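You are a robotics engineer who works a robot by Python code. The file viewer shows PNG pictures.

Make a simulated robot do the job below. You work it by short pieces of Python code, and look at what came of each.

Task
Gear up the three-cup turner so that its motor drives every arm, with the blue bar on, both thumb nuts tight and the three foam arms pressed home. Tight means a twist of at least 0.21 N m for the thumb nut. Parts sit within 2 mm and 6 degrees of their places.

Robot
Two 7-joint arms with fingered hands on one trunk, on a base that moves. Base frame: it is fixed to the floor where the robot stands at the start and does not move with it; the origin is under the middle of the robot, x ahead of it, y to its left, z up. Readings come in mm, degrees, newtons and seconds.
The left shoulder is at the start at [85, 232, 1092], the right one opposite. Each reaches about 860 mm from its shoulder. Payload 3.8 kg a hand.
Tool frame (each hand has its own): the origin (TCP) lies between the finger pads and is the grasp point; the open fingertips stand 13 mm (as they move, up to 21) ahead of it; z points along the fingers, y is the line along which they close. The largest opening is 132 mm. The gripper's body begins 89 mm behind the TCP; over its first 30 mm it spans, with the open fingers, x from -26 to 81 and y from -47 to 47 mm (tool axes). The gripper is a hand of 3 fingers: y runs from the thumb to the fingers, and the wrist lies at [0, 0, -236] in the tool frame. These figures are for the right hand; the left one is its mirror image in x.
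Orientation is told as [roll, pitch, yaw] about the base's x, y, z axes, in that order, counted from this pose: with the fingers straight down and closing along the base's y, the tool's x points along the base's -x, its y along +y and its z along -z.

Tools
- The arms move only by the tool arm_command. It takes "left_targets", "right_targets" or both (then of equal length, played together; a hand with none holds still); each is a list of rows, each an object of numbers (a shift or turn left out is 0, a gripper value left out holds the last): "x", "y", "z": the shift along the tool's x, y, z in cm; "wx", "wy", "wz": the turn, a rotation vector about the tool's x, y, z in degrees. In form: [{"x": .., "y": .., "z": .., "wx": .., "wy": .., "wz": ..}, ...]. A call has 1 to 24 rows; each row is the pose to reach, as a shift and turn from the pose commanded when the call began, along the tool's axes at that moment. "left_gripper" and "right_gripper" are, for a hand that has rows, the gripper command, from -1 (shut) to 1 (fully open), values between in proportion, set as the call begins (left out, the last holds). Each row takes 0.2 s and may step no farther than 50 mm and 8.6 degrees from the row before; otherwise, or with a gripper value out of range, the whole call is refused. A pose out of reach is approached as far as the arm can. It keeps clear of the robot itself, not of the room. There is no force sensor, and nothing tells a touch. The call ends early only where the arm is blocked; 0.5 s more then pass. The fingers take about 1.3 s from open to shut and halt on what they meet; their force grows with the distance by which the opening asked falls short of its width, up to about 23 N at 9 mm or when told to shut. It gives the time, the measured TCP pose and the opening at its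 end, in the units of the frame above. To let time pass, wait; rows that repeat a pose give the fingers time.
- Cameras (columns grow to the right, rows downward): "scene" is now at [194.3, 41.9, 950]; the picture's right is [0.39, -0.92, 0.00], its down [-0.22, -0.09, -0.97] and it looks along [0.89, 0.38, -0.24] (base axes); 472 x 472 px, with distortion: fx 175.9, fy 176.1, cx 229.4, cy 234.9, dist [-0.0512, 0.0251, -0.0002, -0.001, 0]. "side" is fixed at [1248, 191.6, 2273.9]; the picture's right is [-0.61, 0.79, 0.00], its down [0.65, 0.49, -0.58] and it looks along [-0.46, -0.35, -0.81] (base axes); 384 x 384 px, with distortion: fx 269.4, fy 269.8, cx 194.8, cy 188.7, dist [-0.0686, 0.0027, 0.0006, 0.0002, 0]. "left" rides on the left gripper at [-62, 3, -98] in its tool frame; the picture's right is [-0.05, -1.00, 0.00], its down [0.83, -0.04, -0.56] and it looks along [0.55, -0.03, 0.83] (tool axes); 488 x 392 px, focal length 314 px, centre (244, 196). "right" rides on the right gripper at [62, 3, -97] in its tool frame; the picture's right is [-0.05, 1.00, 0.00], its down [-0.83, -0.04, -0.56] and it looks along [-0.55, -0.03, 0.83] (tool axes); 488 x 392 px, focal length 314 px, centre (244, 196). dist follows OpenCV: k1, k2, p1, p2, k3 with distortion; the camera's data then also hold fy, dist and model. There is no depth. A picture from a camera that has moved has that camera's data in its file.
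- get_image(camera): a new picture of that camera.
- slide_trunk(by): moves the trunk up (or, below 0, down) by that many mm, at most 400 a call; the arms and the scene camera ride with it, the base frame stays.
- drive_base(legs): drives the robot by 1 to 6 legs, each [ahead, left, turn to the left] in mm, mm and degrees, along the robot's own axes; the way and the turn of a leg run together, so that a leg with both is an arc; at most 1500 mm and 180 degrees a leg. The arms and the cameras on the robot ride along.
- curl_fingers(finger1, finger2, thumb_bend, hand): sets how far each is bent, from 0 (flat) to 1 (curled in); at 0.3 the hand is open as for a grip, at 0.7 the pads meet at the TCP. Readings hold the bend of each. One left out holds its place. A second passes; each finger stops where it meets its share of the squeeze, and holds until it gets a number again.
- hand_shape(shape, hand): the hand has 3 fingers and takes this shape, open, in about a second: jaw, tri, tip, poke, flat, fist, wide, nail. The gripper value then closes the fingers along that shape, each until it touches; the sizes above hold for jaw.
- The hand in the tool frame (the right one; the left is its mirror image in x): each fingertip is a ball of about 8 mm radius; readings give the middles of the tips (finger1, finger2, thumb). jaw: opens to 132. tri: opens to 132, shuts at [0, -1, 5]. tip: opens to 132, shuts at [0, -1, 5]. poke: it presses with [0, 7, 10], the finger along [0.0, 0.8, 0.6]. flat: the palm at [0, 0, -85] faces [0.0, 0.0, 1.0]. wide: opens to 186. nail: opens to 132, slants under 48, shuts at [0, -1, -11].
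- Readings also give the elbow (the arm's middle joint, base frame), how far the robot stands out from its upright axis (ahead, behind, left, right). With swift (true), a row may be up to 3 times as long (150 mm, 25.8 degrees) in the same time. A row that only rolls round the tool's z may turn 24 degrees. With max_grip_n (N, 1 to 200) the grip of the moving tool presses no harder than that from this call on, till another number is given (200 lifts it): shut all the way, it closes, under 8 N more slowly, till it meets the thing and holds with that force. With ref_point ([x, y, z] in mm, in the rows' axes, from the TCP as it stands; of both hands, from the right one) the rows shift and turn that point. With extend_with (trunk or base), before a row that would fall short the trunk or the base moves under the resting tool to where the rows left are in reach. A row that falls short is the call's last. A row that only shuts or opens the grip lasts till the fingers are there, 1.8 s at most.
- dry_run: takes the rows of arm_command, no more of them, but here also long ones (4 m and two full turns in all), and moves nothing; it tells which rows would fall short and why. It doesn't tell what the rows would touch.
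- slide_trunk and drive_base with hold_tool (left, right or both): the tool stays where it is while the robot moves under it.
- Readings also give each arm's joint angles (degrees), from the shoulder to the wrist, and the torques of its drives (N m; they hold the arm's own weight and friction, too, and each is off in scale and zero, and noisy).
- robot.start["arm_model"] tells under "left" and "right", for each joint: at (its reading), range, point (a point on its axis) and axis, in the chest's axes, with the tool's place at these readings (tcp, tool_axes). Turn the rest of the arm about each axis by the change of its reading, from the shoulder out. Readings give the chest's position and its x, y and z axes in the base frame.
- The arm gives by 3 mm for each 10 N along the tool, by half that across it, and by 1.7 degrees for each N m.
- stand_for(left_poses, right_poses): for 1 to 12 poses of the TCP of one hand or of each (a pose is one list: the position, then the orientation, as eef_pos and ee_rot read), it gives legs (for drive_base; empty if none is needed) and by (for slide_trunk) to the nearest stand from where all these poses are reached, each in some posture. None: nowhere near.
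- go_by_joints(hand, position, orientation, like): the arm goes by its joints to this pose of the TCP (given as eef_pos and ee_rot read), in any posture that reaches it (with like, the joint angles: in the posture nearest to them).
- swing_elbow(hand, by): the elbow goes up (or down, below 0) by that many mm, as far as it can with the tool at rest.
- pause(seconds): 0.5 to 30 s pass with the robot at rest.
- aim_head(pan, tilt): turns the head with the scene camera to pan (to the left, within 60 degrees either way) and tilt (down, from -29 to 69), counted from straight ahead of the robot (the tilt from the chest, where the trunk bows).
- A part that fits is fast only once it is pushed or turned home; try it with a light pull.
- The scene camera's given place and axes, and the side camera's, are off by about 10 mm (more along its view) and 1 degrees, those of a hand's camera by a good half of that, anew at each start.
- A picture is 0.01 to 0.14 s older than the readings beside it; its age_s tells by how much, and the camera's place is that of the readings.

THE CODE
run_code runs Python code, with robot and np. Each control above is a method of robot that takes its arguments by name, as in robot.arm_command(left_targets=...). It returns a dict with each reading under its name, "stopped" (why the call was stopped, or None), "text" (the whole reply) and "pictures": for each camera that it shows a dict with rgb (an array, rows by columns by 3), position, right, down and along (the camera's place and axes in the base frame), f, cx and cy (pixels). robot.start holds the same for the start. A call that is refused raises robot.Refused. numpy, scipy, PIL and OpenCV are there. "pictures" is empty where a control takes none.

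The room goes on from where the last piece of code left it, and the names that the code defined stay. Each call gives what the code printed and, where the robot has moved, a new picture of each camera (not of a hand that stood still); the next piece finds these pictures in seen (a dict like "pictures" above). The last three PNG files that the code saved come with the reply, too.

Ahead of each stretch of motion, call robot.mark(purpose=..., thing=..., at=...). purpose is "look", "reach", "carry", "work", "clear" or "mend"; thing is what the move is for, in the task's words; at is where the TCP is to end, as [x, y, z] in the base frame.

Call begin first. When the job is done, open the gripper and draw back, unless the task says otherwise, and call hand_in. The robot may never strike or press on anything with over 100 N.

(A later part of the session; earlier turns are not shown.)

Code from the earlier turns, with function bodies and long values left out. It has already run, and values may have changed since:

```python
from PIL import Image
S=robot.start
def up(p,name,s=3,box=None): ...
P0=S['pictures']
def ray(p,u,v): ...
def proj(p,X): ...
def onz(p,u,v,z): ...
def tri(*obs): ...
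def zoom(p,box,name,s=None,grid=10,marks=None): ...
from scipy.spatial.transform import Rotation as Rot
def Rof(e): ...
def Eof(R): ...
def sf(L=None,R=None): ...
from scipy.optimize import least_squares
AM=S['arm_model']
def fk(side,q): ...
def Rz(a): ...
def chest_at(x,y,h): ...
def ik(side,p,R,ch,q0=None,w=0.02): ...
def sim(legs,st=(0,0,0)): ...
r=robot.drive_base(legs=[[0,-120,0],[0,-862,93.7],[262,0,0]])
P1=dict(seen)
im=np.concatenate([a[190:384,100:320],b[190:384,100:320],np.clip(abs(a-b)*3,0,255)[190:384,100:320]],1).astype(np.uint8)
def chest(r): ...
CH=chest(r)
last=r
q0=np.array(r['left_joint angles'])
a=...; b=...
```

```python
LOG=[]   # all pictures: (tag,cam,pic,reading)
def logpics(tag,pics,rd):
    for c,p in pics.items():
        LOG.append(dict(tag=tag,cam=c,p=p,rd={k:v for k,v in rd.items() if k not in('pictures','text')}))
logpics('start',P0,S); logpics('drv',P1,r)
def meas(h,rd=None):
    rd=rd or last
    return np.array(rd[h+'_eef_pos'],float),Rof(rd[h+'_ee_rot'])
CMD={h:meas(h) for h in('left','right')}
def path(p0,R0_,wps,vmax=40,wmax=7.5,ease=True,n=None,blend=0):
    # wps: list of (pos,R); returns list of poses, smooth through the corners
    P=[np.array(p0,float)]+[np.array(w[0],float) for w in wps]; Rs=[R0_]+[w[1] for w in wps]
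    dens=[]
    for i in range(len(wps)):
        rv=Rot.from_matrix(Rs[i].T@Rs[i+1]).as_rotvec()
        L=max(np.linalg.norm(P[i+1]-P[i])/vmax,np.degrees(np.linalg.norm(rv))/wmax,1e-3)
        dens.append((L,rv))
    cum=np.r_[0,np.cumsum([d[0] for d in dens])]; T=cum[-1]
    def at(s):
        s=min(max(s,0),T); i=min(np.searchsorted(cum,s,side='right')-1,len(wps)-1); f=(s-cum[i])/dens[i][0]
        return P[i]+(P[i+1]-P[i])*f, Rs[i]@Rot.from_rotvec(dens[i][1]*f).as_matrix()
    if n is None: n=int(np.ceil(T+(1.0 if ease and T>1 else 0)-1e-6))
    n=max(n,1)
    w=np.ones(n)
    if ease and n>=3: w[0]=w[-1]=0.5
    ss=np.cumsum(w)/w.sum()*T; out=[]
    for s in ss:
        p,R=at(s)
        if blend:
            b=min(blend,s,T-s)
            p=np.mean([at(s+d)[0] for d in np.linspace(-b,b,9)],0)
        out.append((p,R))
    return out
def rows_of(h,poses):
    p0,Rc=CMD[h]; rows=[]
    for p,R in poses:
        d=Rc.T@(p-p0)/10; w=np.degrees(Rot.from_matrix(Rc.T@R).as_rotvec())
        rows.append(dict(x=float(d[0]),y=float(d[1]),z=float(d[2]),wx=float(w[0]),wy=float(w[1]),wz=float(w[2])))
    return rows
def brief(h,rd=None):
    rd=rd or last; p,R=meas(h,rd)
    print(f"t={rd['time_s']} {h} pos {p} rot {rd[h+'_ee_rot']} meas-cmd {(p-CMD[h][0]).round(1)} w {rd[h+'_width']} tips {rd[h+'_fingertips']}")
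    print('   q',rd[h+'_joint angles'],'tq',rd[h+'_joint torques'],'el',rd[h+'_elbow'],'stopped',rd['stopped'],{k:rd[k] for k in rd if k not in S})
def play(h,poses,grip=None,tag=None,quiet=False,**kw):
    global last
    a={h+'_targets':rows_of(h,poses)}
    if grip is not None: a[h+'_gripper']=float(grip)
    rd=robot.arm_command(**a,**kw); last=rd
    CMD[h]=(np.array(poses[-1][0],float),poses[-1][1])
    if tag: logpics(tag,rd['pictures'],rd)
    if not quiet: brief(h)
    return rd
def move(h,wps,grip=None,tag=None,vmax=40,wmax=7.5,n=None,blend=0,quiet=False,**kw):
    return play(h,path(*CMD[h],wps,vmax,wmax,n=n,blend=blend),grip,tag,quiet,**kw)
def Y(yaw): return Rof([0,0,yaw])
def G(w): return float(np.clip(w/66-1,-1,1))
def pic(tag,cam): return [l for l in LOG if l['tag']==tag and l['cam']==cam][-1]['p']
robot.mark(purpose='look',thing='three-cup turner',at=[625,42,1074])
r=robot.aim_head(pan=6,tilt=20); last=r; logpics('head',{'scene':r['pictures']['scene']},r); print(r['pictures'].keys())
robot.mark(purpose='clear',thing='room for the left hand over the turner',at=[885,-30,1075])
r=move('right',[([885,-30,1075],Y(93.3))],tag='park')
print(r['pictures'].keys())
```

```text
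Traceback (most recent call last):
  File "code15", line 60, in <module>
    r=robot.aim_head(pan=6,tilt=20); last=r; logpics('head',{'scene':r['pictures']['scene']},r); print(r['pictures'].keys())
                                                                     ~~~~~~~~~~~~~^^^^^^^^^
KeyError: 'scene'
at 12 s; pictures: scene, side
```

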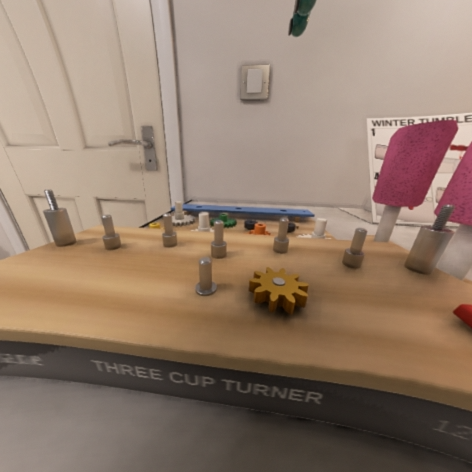

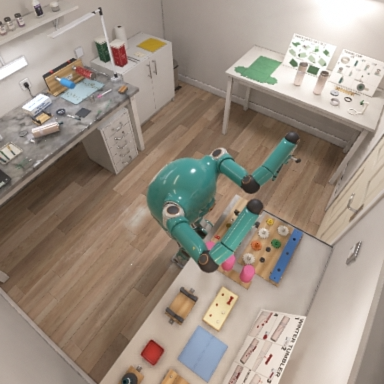

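```python
logpics('head',{'scene':seen['scene']},r); print(seen['scene']['position'],seen['scene']['along'])
def snap(tag,cam):
    g=robot.get_image(camera=cam)
    p=g['pictures'][cam] if 'pictures' in g else g
    logpics(tag,{cam:p},last); return p
robot.mark(purpose='clear',thing='room for the left hand over the turner',at=[885,-30,1075])
r=move('right',[([885,-30,1075],Y(93.3))],tag='park')
print(r['pictures'].keys())
```

```text
[ 531.  -191.8  938.6] [-0.1513  0.927  -0.3433]
t=14.4 right pos [ 884.5  -29.8 1076.5] rot [0.1, 0.0, 93.3] meas-cmd [-0.5  0.2  1.5] w 131.7 tips [[12.2, 74.1, 5.9], [-11.4, 73.9, 4.8], [0.0, -74.9, 4.2]]
   q [120.9, 109.0, -56.2, 120.0, 124.1, -111.9, -42.0] tq [7.47, 0.76, 5.4, -2.93, -0.11, 0.2, 0.11] el [1081.9, -218.8, 1188.6] stopped None {"right joints allow a turn about the tool's z of": [210.0, -130.0]}
dict_keys([])
at 14 s; pictures: scene, right, side
```

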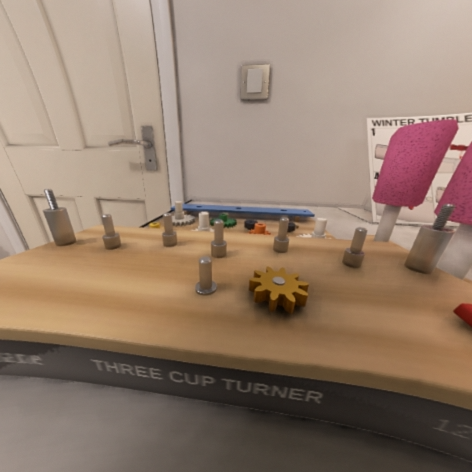

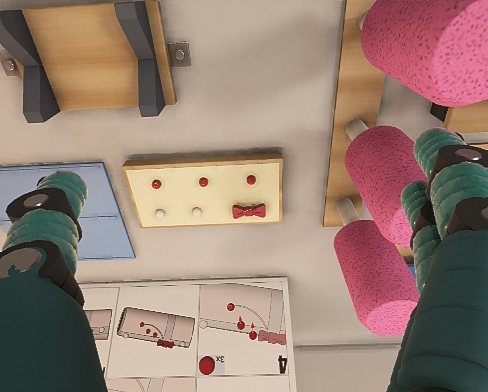

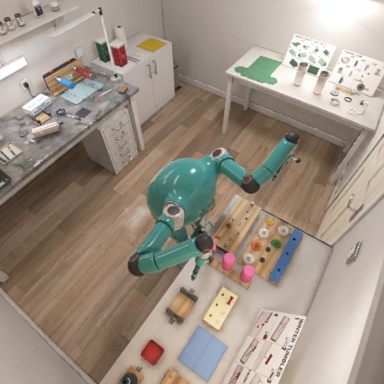

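```python
logpics('park',{c:seen[c] for c in('scene','right','side')},last)
YL=-86.7
tgt=[490,-55,1030]
q1,e,el=ik('left',tgt,Y(YL),chest(last)); print(q1,e,el)
robot.mark(purpose='reach',thing='orange double gear',at=tgt)
try:
    r=robot.go_by_joints(hand='left',position=tgt,orientation=[0,0,YL],like=[float(x) for x in q1]); last=r
    CMD['left']=(np.array(tgt,float),Y(YL)); brief('left')
except robot.Refused as ex: print('refused',ex)
```

```text
[ 121.   46.  -48.  119.  114. -110.   17.] 0.0 [ 216.  -17. 1153.]
refused it found no way there; nothing moved
at 14 s; pictures: scene, side
```

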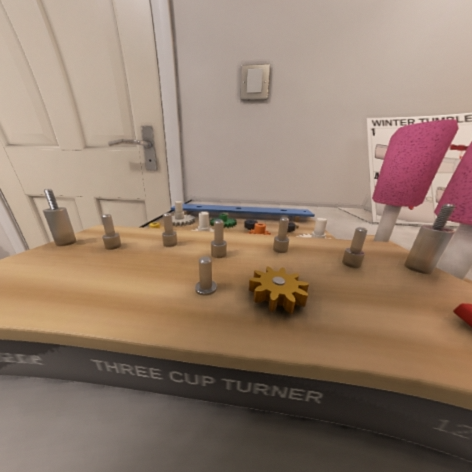

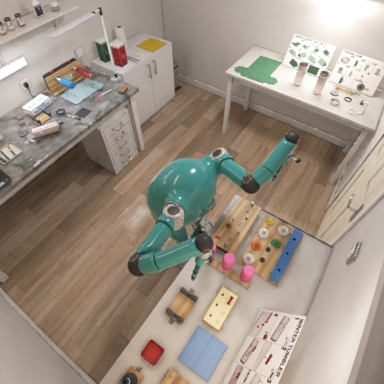

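```python
def dry(h,poses):
    d=robot.dry_run(**{h+'_targets':rows_of(h,poses)}); return d['text']
for wps in ([([300,20,1030],Y(93.3)),([490,-55,1030],Y(93.3))],
            [([330,20,1020],Y(3)),([490,-55,1030],Y(YL))],
            [([330,20,1020],Y(183)),([490,-55,1030],Y(YL))],
            [([330,100,980],Y(93)),([533,95,900],Y(93))]):
    ps=path(*CMD['left'],wps,50,15,ease=False); print(len(ps),dry('left',ps)); print()
```

```text
7 left hand would fall short: row 4, 5, 6, 7 (row 4: joint 1, 2 at its end (1 is at the shoulder); short by 25.0 mm and 0.0 degrees; another posture of the arm reaches the last pose; with extend_with the robot looks for a place from which the rows are in reach)
left fingertips at the last pose, as now bent (base frame): [[415.0, -48.0, 1025.0], [416.0, -72.0, 1025.0], [564.0, -52.0, 1026.0]]

13 left hand would fall short: row 7, 8, 9, 10, 11, 12, 13 (row 7: joint 1, 2 at its end (1 is at the shoulder); short by 4.0 mm and 2.0 degrees; another posture of the arm reaches the last pose; with extend_with the robot looks for a place from which the rows are in reach)
left fingertips at the last pose, as now bent (base frame): [[564.0, -64.0, 1025.0], [562.0, -40.0, 1025.0], [414.0, -60.0, 1026.0]]

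13 left hand would fall short: row 7, 8, 9, 10, 11, 12, 13 (row 7: joint 1, 2 at its end (1 is at the shoulder); short by 5.0 mm and 3.0 degrees; another posture of the arm reaches the last pose; with extend_with the robot looks for a place from which the rows are in reach)
left fingertips at the last pose, as now bent (base frame): [[564.0, -64.0, 1025.0], [562.0, -40.0, 1025.0], [414.0, -60.0, 1026.0]]

9 left hand would fall short: row 7, 8, 9 (row 7: joint 1, 2, 3 at its end (1 is at the shoulder); short by 7.0 mm and 0.0 degrees; another posture of the arm reaches the last pose; with extend_with the robot looks for a place from which the rows are in reach)
left fingertips at the last pose, as now bent (base frame): [[458.0, 102.0, 895.0], [459.0, 78.0, 895.0], [607.0, 98.0, 896.0]]
at 14 s; pictures: scene, side
```

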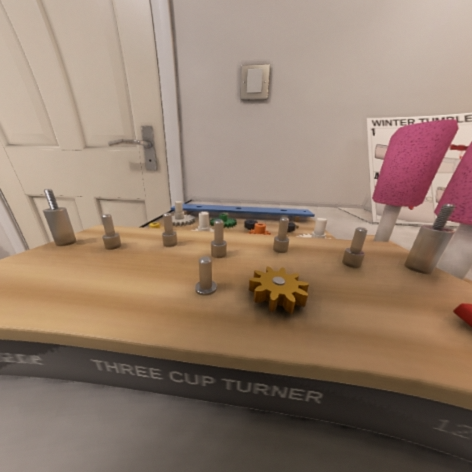

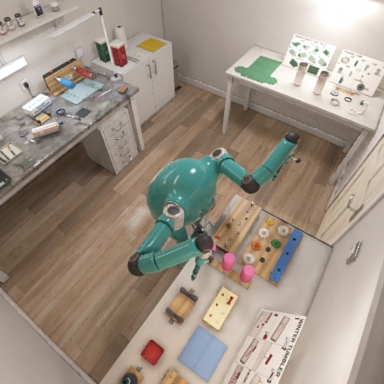

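```python
from scipy.optimize import minimize
CH=chest(last); q0=np.array(last['left_joint angles']); lo,hi=np.array(AM['left']['range']).T
def W(q,side='left'):
    a,b,pts=fk(side,q); return CH[1]@a+CH[0],CH[1]@b,CH[1]@pts[3]+CH[0],CH[1]@pts[5]+CH[0]
def seg(qa,qb,n=7):
    T=np.array([W(qa+(qb-qa)*t)[0] for t in np.linspace(0,1,n)])
    d=T[-1]-T[0]; s=np.clip((T-T[0])@d/(d@d+1e-9),0,1); dev=np.linalg.norm(T-T[0]-np.outer(s,d),axis=1).max()
    return np.linalg.norm(np.diff(T,axis=0),axis=1).sum(),dev,min(T[0,2],T[-1,2])-T[:,2].min(),T[:,2].min()
def cost(qm):
    c=0
    for a,b in((q0,qm),(qm,q1)):
        L,dev,sink,zmin=seg(a,b); c+=L+5*max(0,dev-150)+5*max(0,sink-25)+5*max(0,1005-zmin)+2*np.abs(a-b).max()
    return c
best=[]
for init in ([160,20,0,70,0,-60,10],(q0+q1)/2):
    o=minimize(cost,np.array(init,float),method='Powell',bounds=list(zip(lo+6,hi-6)),options=dict(maxfev=1200,xtol=.5,ftol=1e-3)); best.append((o.fun,o.x))
    print(o.fun,o.x.round(0),W(o.x)[0].round(0),Eof(W(o.x)[1]).round(0),W(o.x)[2].round(0),np.round(seg(q0,o.x)),np.round(seg(o.x,q1)))
```

```text
1442.3174593128965 [  69.   42.   30.  119.   34. -109.   97.] [ 135.  180. 1096.] [ -3. -62.  95.] [133. -99. 915.] [ 436.  150.    0. 1096.] [ 538.  130.    0. 1032.]
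code19:17: OptimizeWarning: Initial guess is not within the specified bounds
  o=minimize(cost,np.array(init,float),method='Powell',bounds=list(zip(lo+6,hi-6)),options=dict(maxfev=1200,xtol=.5,ftol=1e-3)); best.append((o.fun,o.x))
1386.927208835929 [  91.    3.    4.  138.   -7. -109.  115.] [ 423.  130. 1236.] [-91. -68. 172.] [382. -31. 943.] [ 458.  142.    0. 1118.] [ 458.  151.    0. 1032.]
at 14 s; pictures: none, as the robot has not moved
```

```python
def seg(qa,qb,n=7):
    ws=[W(qa+(qb-qa)*t) for t in np.linspace(0,1,n)]
    T=np.array([w[0] for w in ws]); E=np.array([w[2] for w in ws])
    d=T[-1]-T[0]; s=np.clip((T-T[0])@d/(d@d+1e-9),0,1); dev=np.linalg.norm(T-T[0]-np.outer(s,d),axis=1).max()
    return np.linalg.norm(np.diff(T,axis=0),axis=1).sum(),dev,min(T[0,2],T[-1,2])-T[:,2].min(),T[:,2].min(),E[:,2].min()
def cost(qm):
    c=0
    for a,b in((q0,qm),(qm,q1)):
        L,dev,sink,zmin,ez=seg(a,b); c+=L+5*max(0,dev-150)+5*max(0,sink-25)+5*max(0,1005-zmin)+10*max(0,1080-ez)+2*np.abs(a-b).max()
    return c
for init in ([160,20,0,70,0,-60,10],[160,10,20,110,-10,-100,10],[150,40,0,100,0,-105,10]):
    o=minimize(cost,np.array(init,float),method='L-BFGS-B',bounds=list(zip(lo+5,hi-5)),options=dict(maxfun=900,eps=.3))
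    print(round(o.fun),o.x.round(0),W(o.x)[0].round(0),Eof(W(o.x)[1]).round(0),W(o.x)[2].round(0),np.round(seg(q0,o.x)),np.round(seg(o.x,q1)))
```

```text
1511 [ 112.   20.    9.   90.   -0. -110.   10.] [ 347.  276. 1273.] [65. -3.  3.] [ 321.    7. 1080.] [ 492.  146.    0. 1118. 1080.] [ 551.  144.    0. 1032. 1080.]
1518 [ 118.   -4.   20.   92.  -13. -110.   10.] [ 491.  244. 1273.] [ 64. -14.  -7.] [ 448.  -22. 1080.] [ 508.  127.    0. 1118. 1080.] [ 541.  148.    0. 1032. 1080.]
1523 [ 111.   24.    9.   82.    3. -110.   10.] [ 311.  301. 1232.] [57. -2.  5.] [ 296.    6. 1080.] [ 488.  147.    0. 1118. 1080.] [ 566.  149.    0. 1032. 1080.]
at 14 s; pictures: none, as the robot has not moved
```

```python
qm=np.array([116,20,9,98,0,-110,10.])
w=W(qm); print(w[0].round(0),Eof(w[1]).round(0),w[2].round(0),np.round(seg(q0,qm,15)),np.round(seg(qm,q1,15)))
robot.mark(purpose='reach',thing='orange double gear',at=tgt)
try:
    r=robot.go_by_joints(hand='left',position=[float(x) for x in w[0]],orientation=[float(x) for x in Eof(w[1])],like=[float(x) for x in qm]); last=r
    CMD['left']=(w[0],w[1]); brief('left')
    r=robot.go_by_joints(hand='left',position=tgt,orientation=[0,0,YL],like=[float(x) for x in q1]); last=r
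    CMD['left']=(np.array(tgt,float),Y(YL)); brief('left')
except robot.Refused as ex: print('refused',ex)
```

```text
[ 359.  229. 1349.] [77. -3.  1.] [ 326.    6. 1105.] [ 509.  148.    0. 1118. 1105.] [ 557.  140.    0. 1032. 1105.]
t=18.9 left pos [ 359.2  228.  1349. ] rot [77.0, -3.4, 0.6] meas-cmd [-0.2 -0.6  0. ] w 131.8 tips [[-12.0, 74.1, 4.8], [12.3, 73.7, 5.7], [0.0, -75.6, 4.2]]
   q [126.5, 61.5, -38.8, 98.8, 47.3, -90.1, 52.8] tq [14.1, 2.35, 4.51, -2.17, -0.73, 0.57, 0.02] el [145.3, -65.6, 1201.7] stopped None {}
t=21.2 left pos [ 490.6  -54.1 1030.1] rot [-0.1, -0.1, -86.7] meas-cmd [0.6 0.9 0.1] w 131.8 tips [[-12.0, 74.1, 4.8], [12.3, 73.7, 5.7], [0.0, -75.6, 4.2]]
   q [122.4, 48.0, -51.5, 119.5, 115.0, -107.2, 15.1] tq [14.16, 2.96, 4.8, -2.82, -0.03, -0.01, -0.01] el [209.1, -24.7, 1167.8] stopped None {}
at 21 s; pictures: scene, left, side
```

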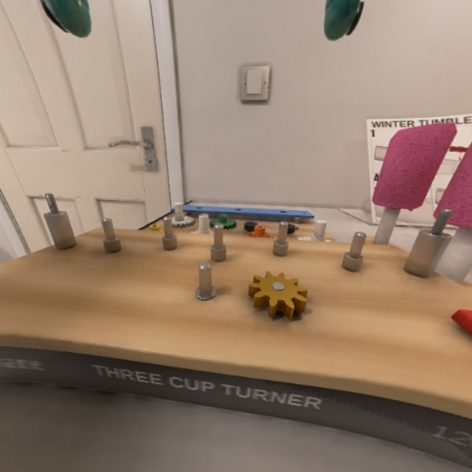

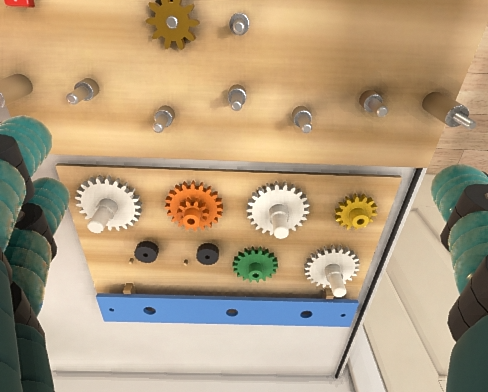

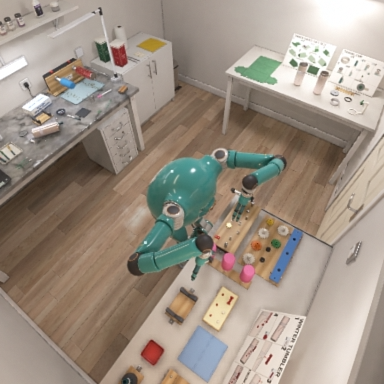

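```python
def keep(tag):
    logpics(tag,dict(seen),last)
keep('L1'); p=pic('L1','left')
zoom(p,(55,0,265,145),'a.png',7)
zoom(p,(280,70,488,145),'b.png',7)
zoom(p,(60,160,390,340),'c.png',4)
```

```text
at 21 s; pictures: a.png, b.png, c.png
```

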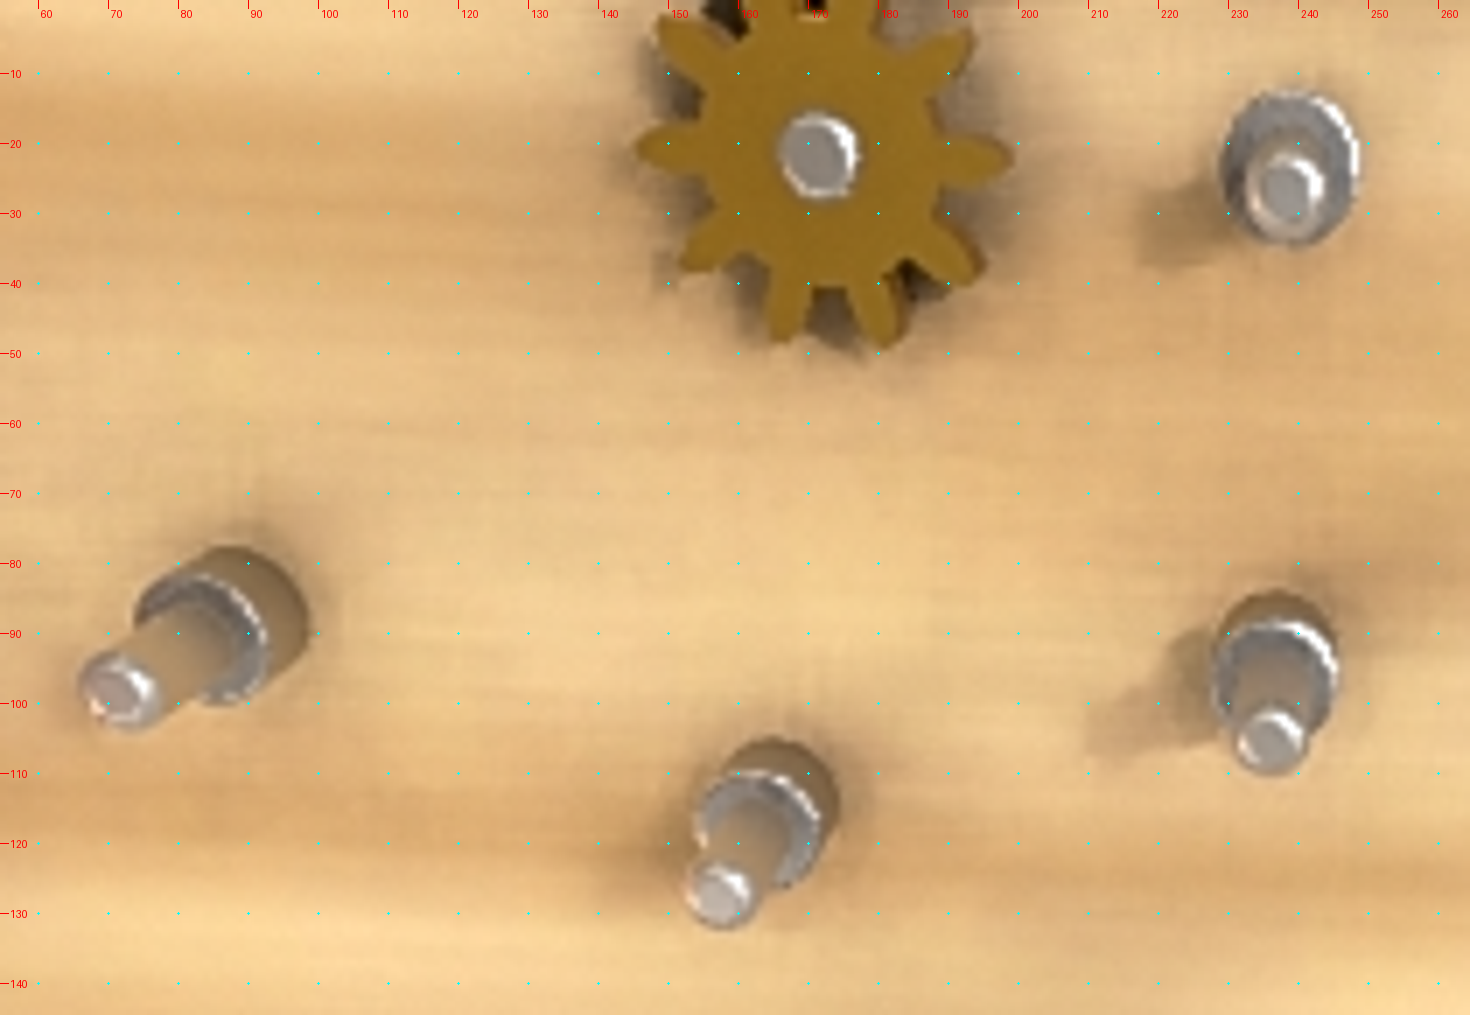

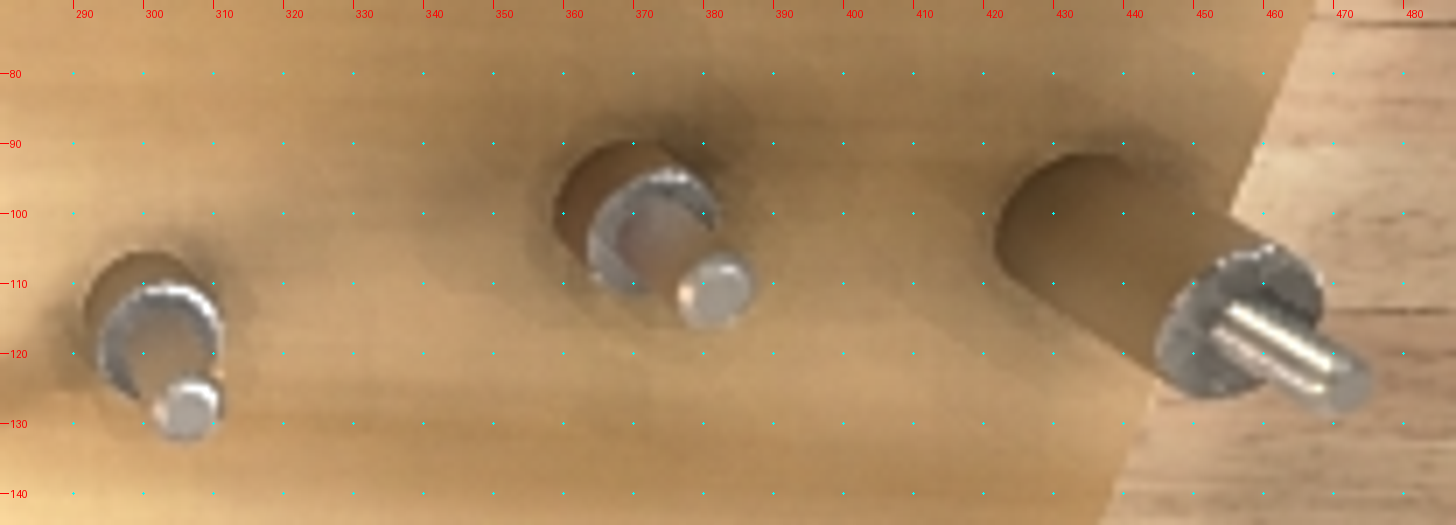

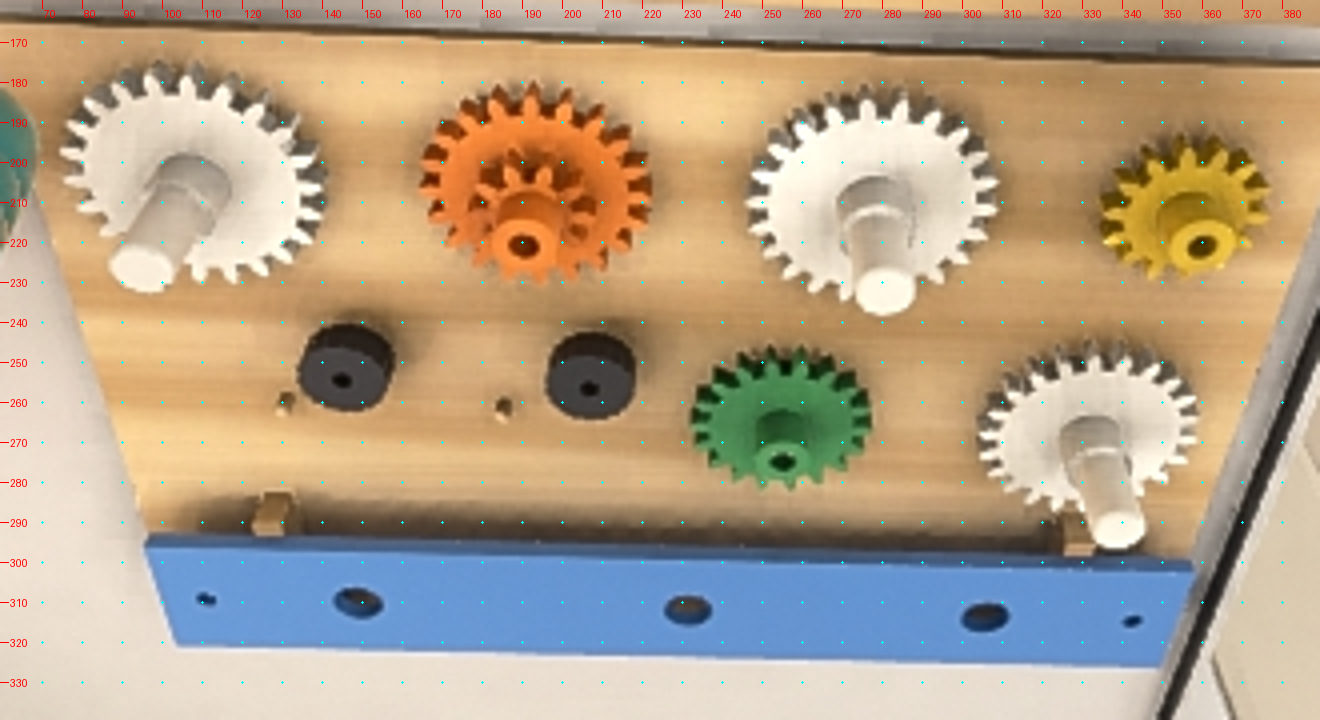

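```python
zoom(pic('drv','left'),(350,70,488,170),'a.png',9)
zoom(pic('L1','scene'),(35,180,250,310),'b.png',7)
zoom(pic('L1','scene'),(240,180,472,325),'c.png',6)
print(pic('L1','scene')['position'],pic('head','scene')['position'],last['chest position'])
```

```text
[ 531.  -191.2  941.7] [ 531.  -191.8  938.6] [551.3, -351.7, 1077.6]
at 21 s; pictures: a.png, b.png, c.png
```

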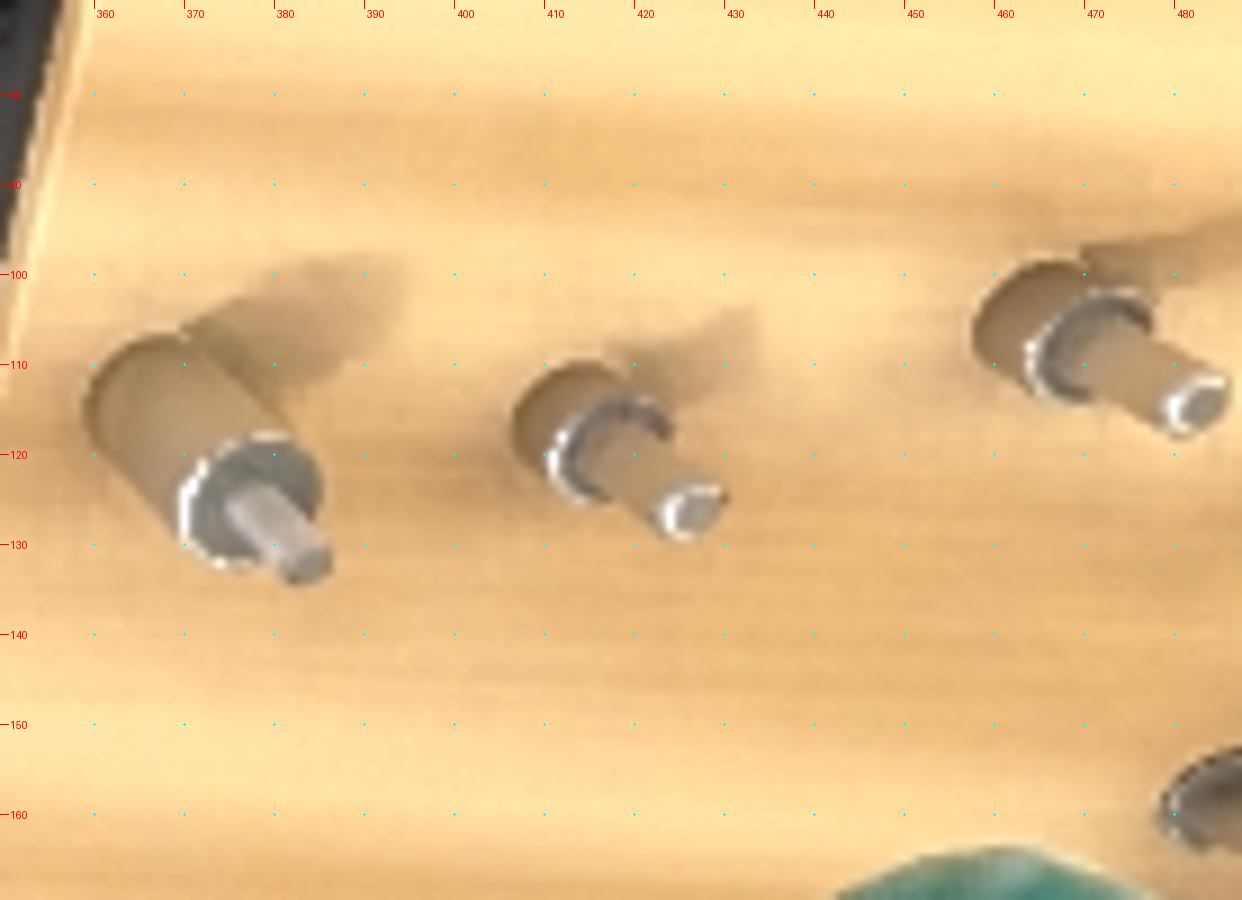

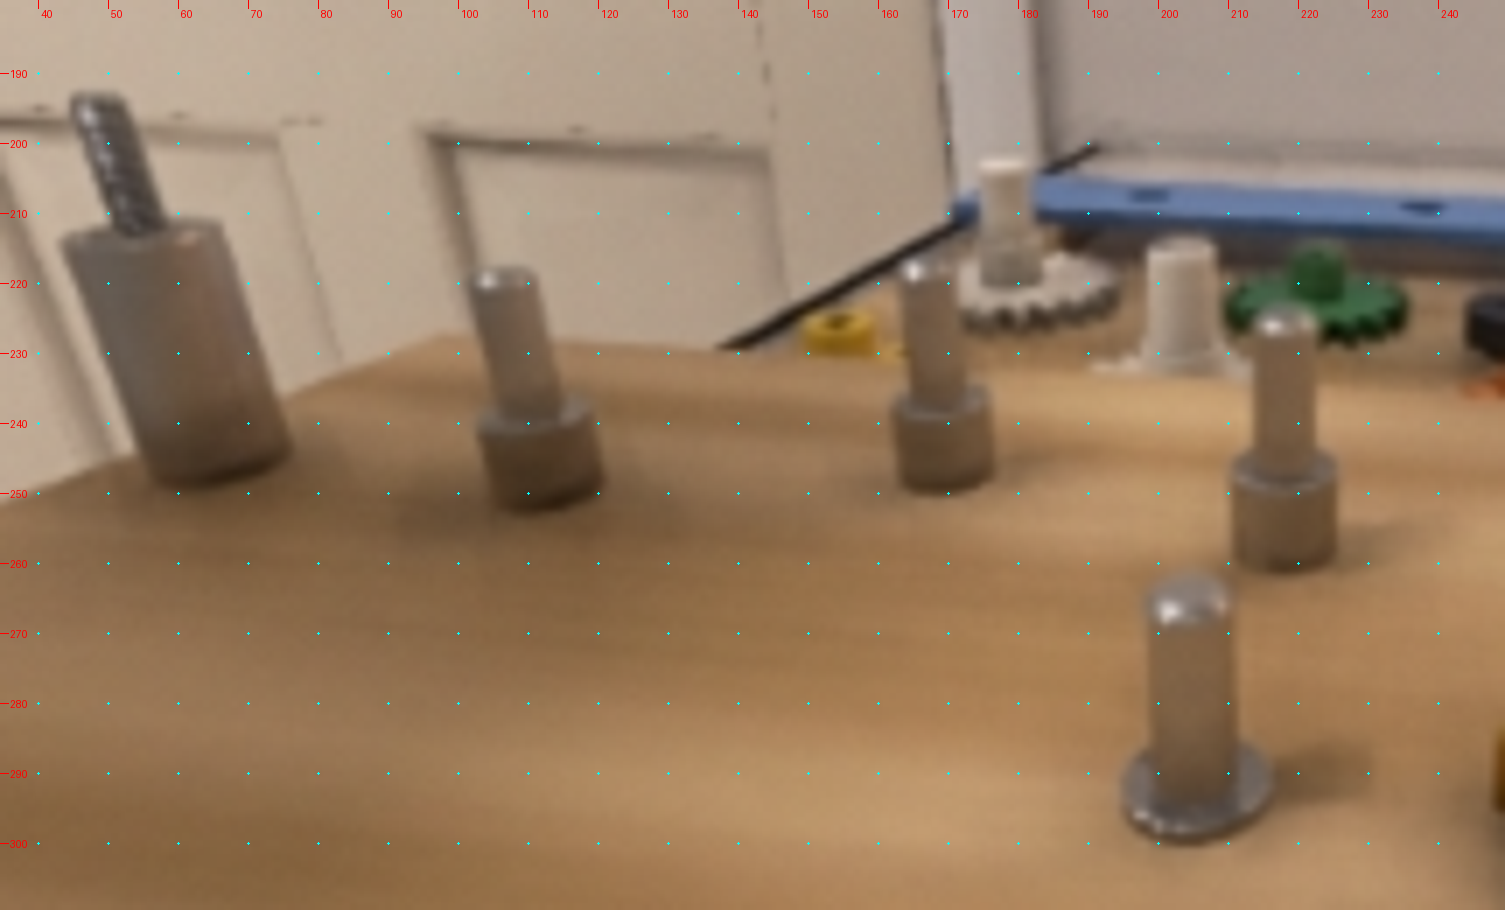

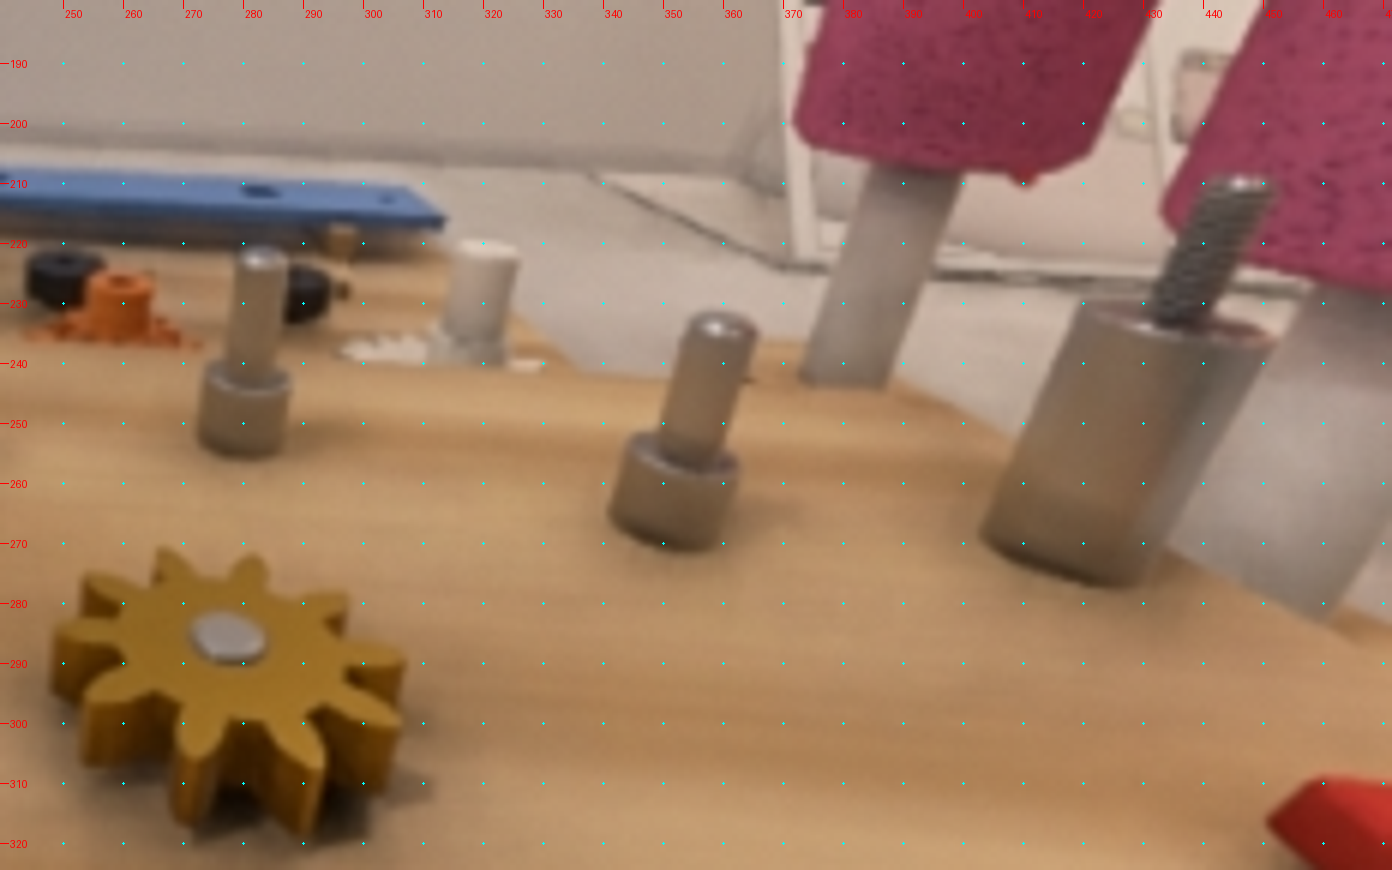

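```python
OBS={
('start','right'):dict(A1=(304.3,29),I1=(321.2,93),A2=(304.8,148.6),I2=(323.5,195.6),A3=(305.5,237.5),C=(255.4,149.2),M=(259.3,182),P2=(308.5,280.5),W2=(451.5,70),N1=(482,132),P2s=(306.5,271)),
('start','scene'):dict(A1=(415.3,260.3),I1=(370.5,241.8),A2=(368,232.7),I2=(343,224),A3=(347,220),C=(409.5,243.7),M=(390.5,242.5),P2=(341.5,207),W2=(261.6,250.3),W1=(173.2,261.5),Y=(244,301.7),G=(210.3,252.5),N1=(233.5,247.3),N2=(243.8,238),h1=(140.5,262.7),h2=(181.5,243.3),h3=(207,231.2),O=(269.5,242),W3=(275.4,225.3)),
('start','left'):dict(W1=(378,116),Y=(445.3,116.3),G=(392.2,9.5),h1=(305.5,88.7),s1=(301.4,132)),
('drv','right'):dict(W3=(243,138.3),O=(331.4,128.8),N2=(274.2,177.6),N1=(335.1,175.2),G=(383.3,191.4),s2=(233.5,243),h3=(270.5,241.6),h2=(352.3,238.4)),
('drv','scene'):dict(P1=(159.7,217.5),A1=(200,242),I1=(253,245.5),A2=(309.8,259.5),I2=(386,263.5),C=(308.5,304.5),M=(402,347),W1=(244.7,226),W2=(273.3,241.3),W3=(422,261),O=(336,258),G=(289.5,241.3),Y=(224.5,247),h1=(262.2,231),h2=(303.5,236),h3=(358,242),s2=(385,245)),
('drv','left'):dict(P1=(383.6,132),A1=(426.5,126.3),I1=(482.7,114.3),P1s=(377.3,125)),
('L1','left'):dict(M=(171.4,21.7),C=(238,26.5),A3=(71.2,98.4),I2=(157,127.5),A2=(236,105.8),I1=(306.3,128.4),A1=(381.9,111.3),P1=(472,124.6),P1s=(456.6,115.4),W3=(95,226.8),O=(190.5,220.8),W2=(280.7,232),Y=(359.7,220.6),N2=(145,254.5),N1=(206.8,256.5),G=(255,274.6),W1=(338.7,291.6),s2=(111,309.2),h3=(149,310),h2=(231.3,311.8),h1=(305.6,313.6),s1=(342.5,314.7)),
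('L1','scene'):dict(P1=(48.2,193.6),P1s=(54.7,212.7),A1=(106.2,219),I1=(166.8,217.6),A2=(218.1,224.8),C=(204.3,264.5),I2=(282.9,222),A3=(360,233.3),P2=(446.5,209.7),P2s=(435.5,233),M=(277.7,285.5),W1=(178.1,202.8),W2=(203.3,214.7),W3=(320.6,221),O=(259.6,226),Y=(154.5,225.3),G=(222.7,215),h1=(198.7,207.3),h2=(237.8,209.1),h3=(282.8,211.3),s2=(304,212.7),N1=(250.5,222.7)),
}
ZG=dict(A1='pin',I1='pin',A2='pin',I2='pin',A3='pin',P1='stud',P2='stud',P1s='post',P2s='post',W1='W',W2='W',W3='W',N1='N',N2='N',h1='bar',h2='bar',h3='bar',s1='bar',s2='bar',Y='idl',G='idl')
XYG=dict(P1s='P1',P2s='P2')
def adj(p,m,d=None):
    q=dict(p); Rc=np.stack([p['right'],p['down'],p['along']],1).astype(float)
    U,_,Vt=np.linalg.svd(Rc); Rc=U@Vt
    pos=np.array(p['position'],float)+Rc@m[:3]; Rc=Rc@Rot.from_rotvec(np.radians(m[3:6])).as_matrix()
    if d is not None: pos=pos+d[:3]; Rc=Rot.from_rotvec(np.radians(d[3:6])).as_matrix()@Rc
    q.update(position=pos,right=Rc[:,0],down=Rc[:,1],along=Rc[:,2]); return q
PAR={}
for c in('left','right','scene'): PAR['m_'+c]=np.zeros(6)
names=sorted({n for o in OBS.values() for n in o})
for n in names:
    X=tri(*[(pic(*k),*o[n]) for k,o in OBS.items() if n in o])[0]
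    PAR['xy_'+XYG.get(n,n)]=X[:2].copy(); PAR['z_'+ZG.get(n,n)]=X[2:].copy()
def pt(n,P=None):
    P=P or PAR; return np.r_[P['xy_'+XYG.get(n,n)],P['z_'+ZG.get(n,n)]]
def solve(resfun,keys,P=None,**kw):
    P=PAR if P is None else P
    sz=[len(P[k]) for k in keys]; ix=np.r_[0,np.cumsum(sz)]
    def un(x):
        Q=dict(P)
        for i,k in enumerate(keys): Q[k]=x[ix[i]:ix[i+1]]
        return Q
    o=least_squares(lambda x:resfun(un(x)),np.concatenate([P[k] for k in keys]).astype(float),**kw)
    Q=un(o.x)
    try: sd_=np.sqrt(np.diag(np.linalg.inv(o.jac.T@o.jac)))
    except Exception: sd_=np.zeros(len(o.x))
    for k in keys: P[k]=Q[k].copy()
    return o,{k:sd_[ix[i]:ix[i+1]] for i,k in enumerate(keys)}
def cam(k,P=None):
    P=P or PAR; return adj(pic(*k),P['m_'+k[1]],P.get('d_%s_%s'%k))
def res_ba(P):
    R=[]
    for k,o in OBS.items():
        c=cam(k,P); s=.5 if k[1]=='scene' else .35
        R.append(((proj(c,[pt(n,P) for n in o])-np.array(list(o.values())))/s).ravel())
        R.append(P['d_%s_%s'%k]/np.array([.5,.5,.5,.07,.07,.07]))
    for c in('left','right'): R.append(P['m_'+c]/np.array([4,4,4,.6,.6,.6]))
    R.append(P['m_scene']/np.array([8,8,10,1,1,1]))
    return np.concatenate(R)
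def BA(show=True):
    for k in OBS: PAR.setdefault('d_%s_%s'%k,np.zeros(6))
    used={'xy_'+XYG.get(n,n) for o in OBS.values() for n in o}|{'z_'+ZG.get(n,n) for o in OBS.values() for n in o}
    keys=[k for k in PAR if k[:2]=='m_' or k in used or k in ['d_%s_%s'%kk for kk in OBS]]
    o,sd_=solve(res_ba,keys,loss='soft_l1',f_scale=2)
    print('cost',o.cost,len(o.fun))
    if show:
        for k in keys: print(k,PAR[k].round(2),sd_[k].round(2) if k[0]!='d' else '')
    for k,ob in OBS.items():
        e=proj(cam(k),[pt(n) for n in ob])-np.array(list(ob.values())); print(k,'rms',np.sqrt((e**2).mean()).round(2),{n:e[i].round(1).tolist() for i,n in enumerate(ob) if abs(e[i]).max()>.9})
np.set_printoptions(suppress=True,linewidth=170)
BA()
for a,b in [('P1','A1'),('A1','I1'),('I1','A2'),('A2','I2'),('I2','A3'),('A3','P2'),('A2','C'),('C','M'),('A1','A2'),('A2','A3'),('s1','h1'),('h1','h2'),('h2','h3'),('h3','s2')]: print(a,b,np.linalg.norm(pt(a)[:2]-pt(b)[:2]).round(2),end='; ')
```

```text
cost 39.884528117095606 282
m_left [-2.72 -1.51  8.44 -0.18 -0.04  0.52] [0.88 2.01 2.76 0.13 0.15 0.15]
m_right [ 1.32 -2.15 -7.77 -0.04 -0.76 -0.03] [1.16 2.17 2.77 0.19 0.19 0.17]
m_scene [ 0.03 -5.98  9.39 -0.91 -0.16 -1.34] [0.86 3.28 1.13 0.11 0.17 0.08]
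xy_A1 [392.01 -47.92] [0.49 0.47]
z_pin [898.43] [3.4]
xy_A2 [496.54 -41.76] [0.51 0.55]
xy_A3 [611.38 -35.52] [0.76 0.77]
xy_C [499.48 -90.32] [0.6  0.61]
z_C [888.34] [3.41]
xy_G [453.11 187.16] [0.57 0.6 ]
z_idl [845.46] [3.46]
xy_I1 [443.33 -30.21] [0.46 0.47]
xy_I2 [552.9  -19.66] [0.59 0.63]
xy_M [544.85 -87.64] [0.66 0.68]
z_M [877.34] [3.42]
xy_N1 [515.1  168.25] [0.62 0.72]
z_N [838.61] [3.51]
xy_N2 [590.58 171.97] [0.79 0.88]
xy_O [533.42 101.04] [0.56 0.64]
z_O [854.75] [3.47]
xy_P1 [339.15 -51.21] [0.52 0.49]
z_stud [919.45] [3.38]
z_post [901.85] [3.4]
xy_P2 [664.01 -32.55] [0.98 0.94]
xy_W1 [352.84 181.05] [0.57 0.62]
z_W [868.9] [3.44]
xy_W2 [437.86  95.4 ] [0.46 0.49]
xy_W3 [628.89 106.46] [0.77 0.79]
xy_Y [347.95  90.02] [0.48 0.52]
xy_h1 [372.18 260.94] [0.72 0.75]
z_bar [843.75] [3.49]
xy_h2 [476.59 266.88] [0.81 0.94]
xy_h3 [591.1  273.76] [0.97 1.12]
xy_s1 [319.94 258.07] [0.8  0.81]
xy_s2 [643.27 276.91] [1.08 1.27]
d_start_right [ 0.03 -0.04  0.31 -0.   -0.05 -0.01] 
d_start_scene [-0.52  0.02  0.05  0.    0.02  0.02] 
d_start_left [ 0.14 -0.13  0.15 -0.02 -0.01  0.02] 
d_drv_right [-0.05 -0.11 -0.25 -0.05 -0.01  0.  ] 
d_drv_scene [-0.33  0.65 -0.08  0.01 -0.01 -0.02] 
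d_drv_left [ 0.12 -0.17  0.26 -0.02 -0.03  0.02] 
d_L1_left [ 0.28  0.01 -0.56 -0.01 -0.05 -0.05] 
d_L1_scene [ 0.27 -0.13  0.06  0.    0.    0.  ] 
('start', 'right') rms 0.31 {'P2': [0.1, 1.1]}
('start', 'scene') rms 0.23 {}
('start', 'left') rms 0.09 {}
('drv', 'right') rms 0.09 {}
('drv', 'scene') rms 0.28 {}
('drv', 'left') rms 0.23 {}
('L1', 'left') rms 0.18 {}
('L1', 'scene') rms 0.22 {}
P1 A1 52.96; A1 I1 54.29; I1 A2 54.45; A2 I2 60.54; I2 A3 60.59; A3 P2 52.72; A2 C 48.65; C M 45.45; A1 A2 104.71; A2 A3 115.02; s1 h1 52.32; h1 h2 104.57; h2 h3 114.72; h3 s2 52.27;
at 21 s; pictures: none, as the robot has not moved
```

```python
def rdof(tag,cam_): return [l for l in LOG if l['tag']==tag and l['cam']==cam_][-1]['rd']
def tips(h,rd):
    p,R=meas(h,rd); return np.array(rd[h+'_fingertips'])@R.T+p
def sphere_outline(c,X,r,n=40):
    d=X-c['position']; D=np.linalg.norm(d); d/=D
    a=np.cross(d,[0.3,0.5,0.8]); a/=np.linalg.norm(a); b=np.cross(d,a); t=np.linspace(0,2*np.pi,n,endpoint=False)
    return proj(c,X-d*r*r/D+(np.outer(np.cos(t),a)+np.outer(np.sin(t),b))*r*np.sqrt(1-r*r/D/D))
def tipmarks(k,h):
    return np.concatenate([sphere_outline(cam(k),X,8) for X in tips(h,rdof(*k))])
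def side_by_side(ims,name):
    Wd=sum(i.width for i in ims)+5*len(ims); H=max(i.height for i in ims); o=Image.new('RGB',(Wd,H)); x=0
    for i in ims: o.paste(i,(x,0)); x+=i.width+5
    o.save(name)
k=('L1','scene'); m=tipmarks(k,'left')
side_by_side([zoom(pic(*k),(30,0,110,60),'t.png',8,marks=m),zoom(pic(*k),(305,0,385,60),'t.png',8,marks=m)],'a.png')
k=('L1','left'); m=tipmarks(k,'left')
side_by_side([zoom(pic(*k),(0,100,100,260),'t.png',5,marks=m),zoom(pic(*k),(400,130,488,260),'t.png',5,marks=m)],'b.png')
k=('start','scene'); m=np.r_[tipmarks(k,'left'),tipmarks(k,'right')]
side_by_side([zoom(pic(*k),(50,30,170,110),'t.png',7,marks=m),zoom(pic(*k),(380,10,460,90),'t.png',7,marks=m)],'c.png')
```

```text
at 21 s; pictures: b.png, t.png, c.png
```

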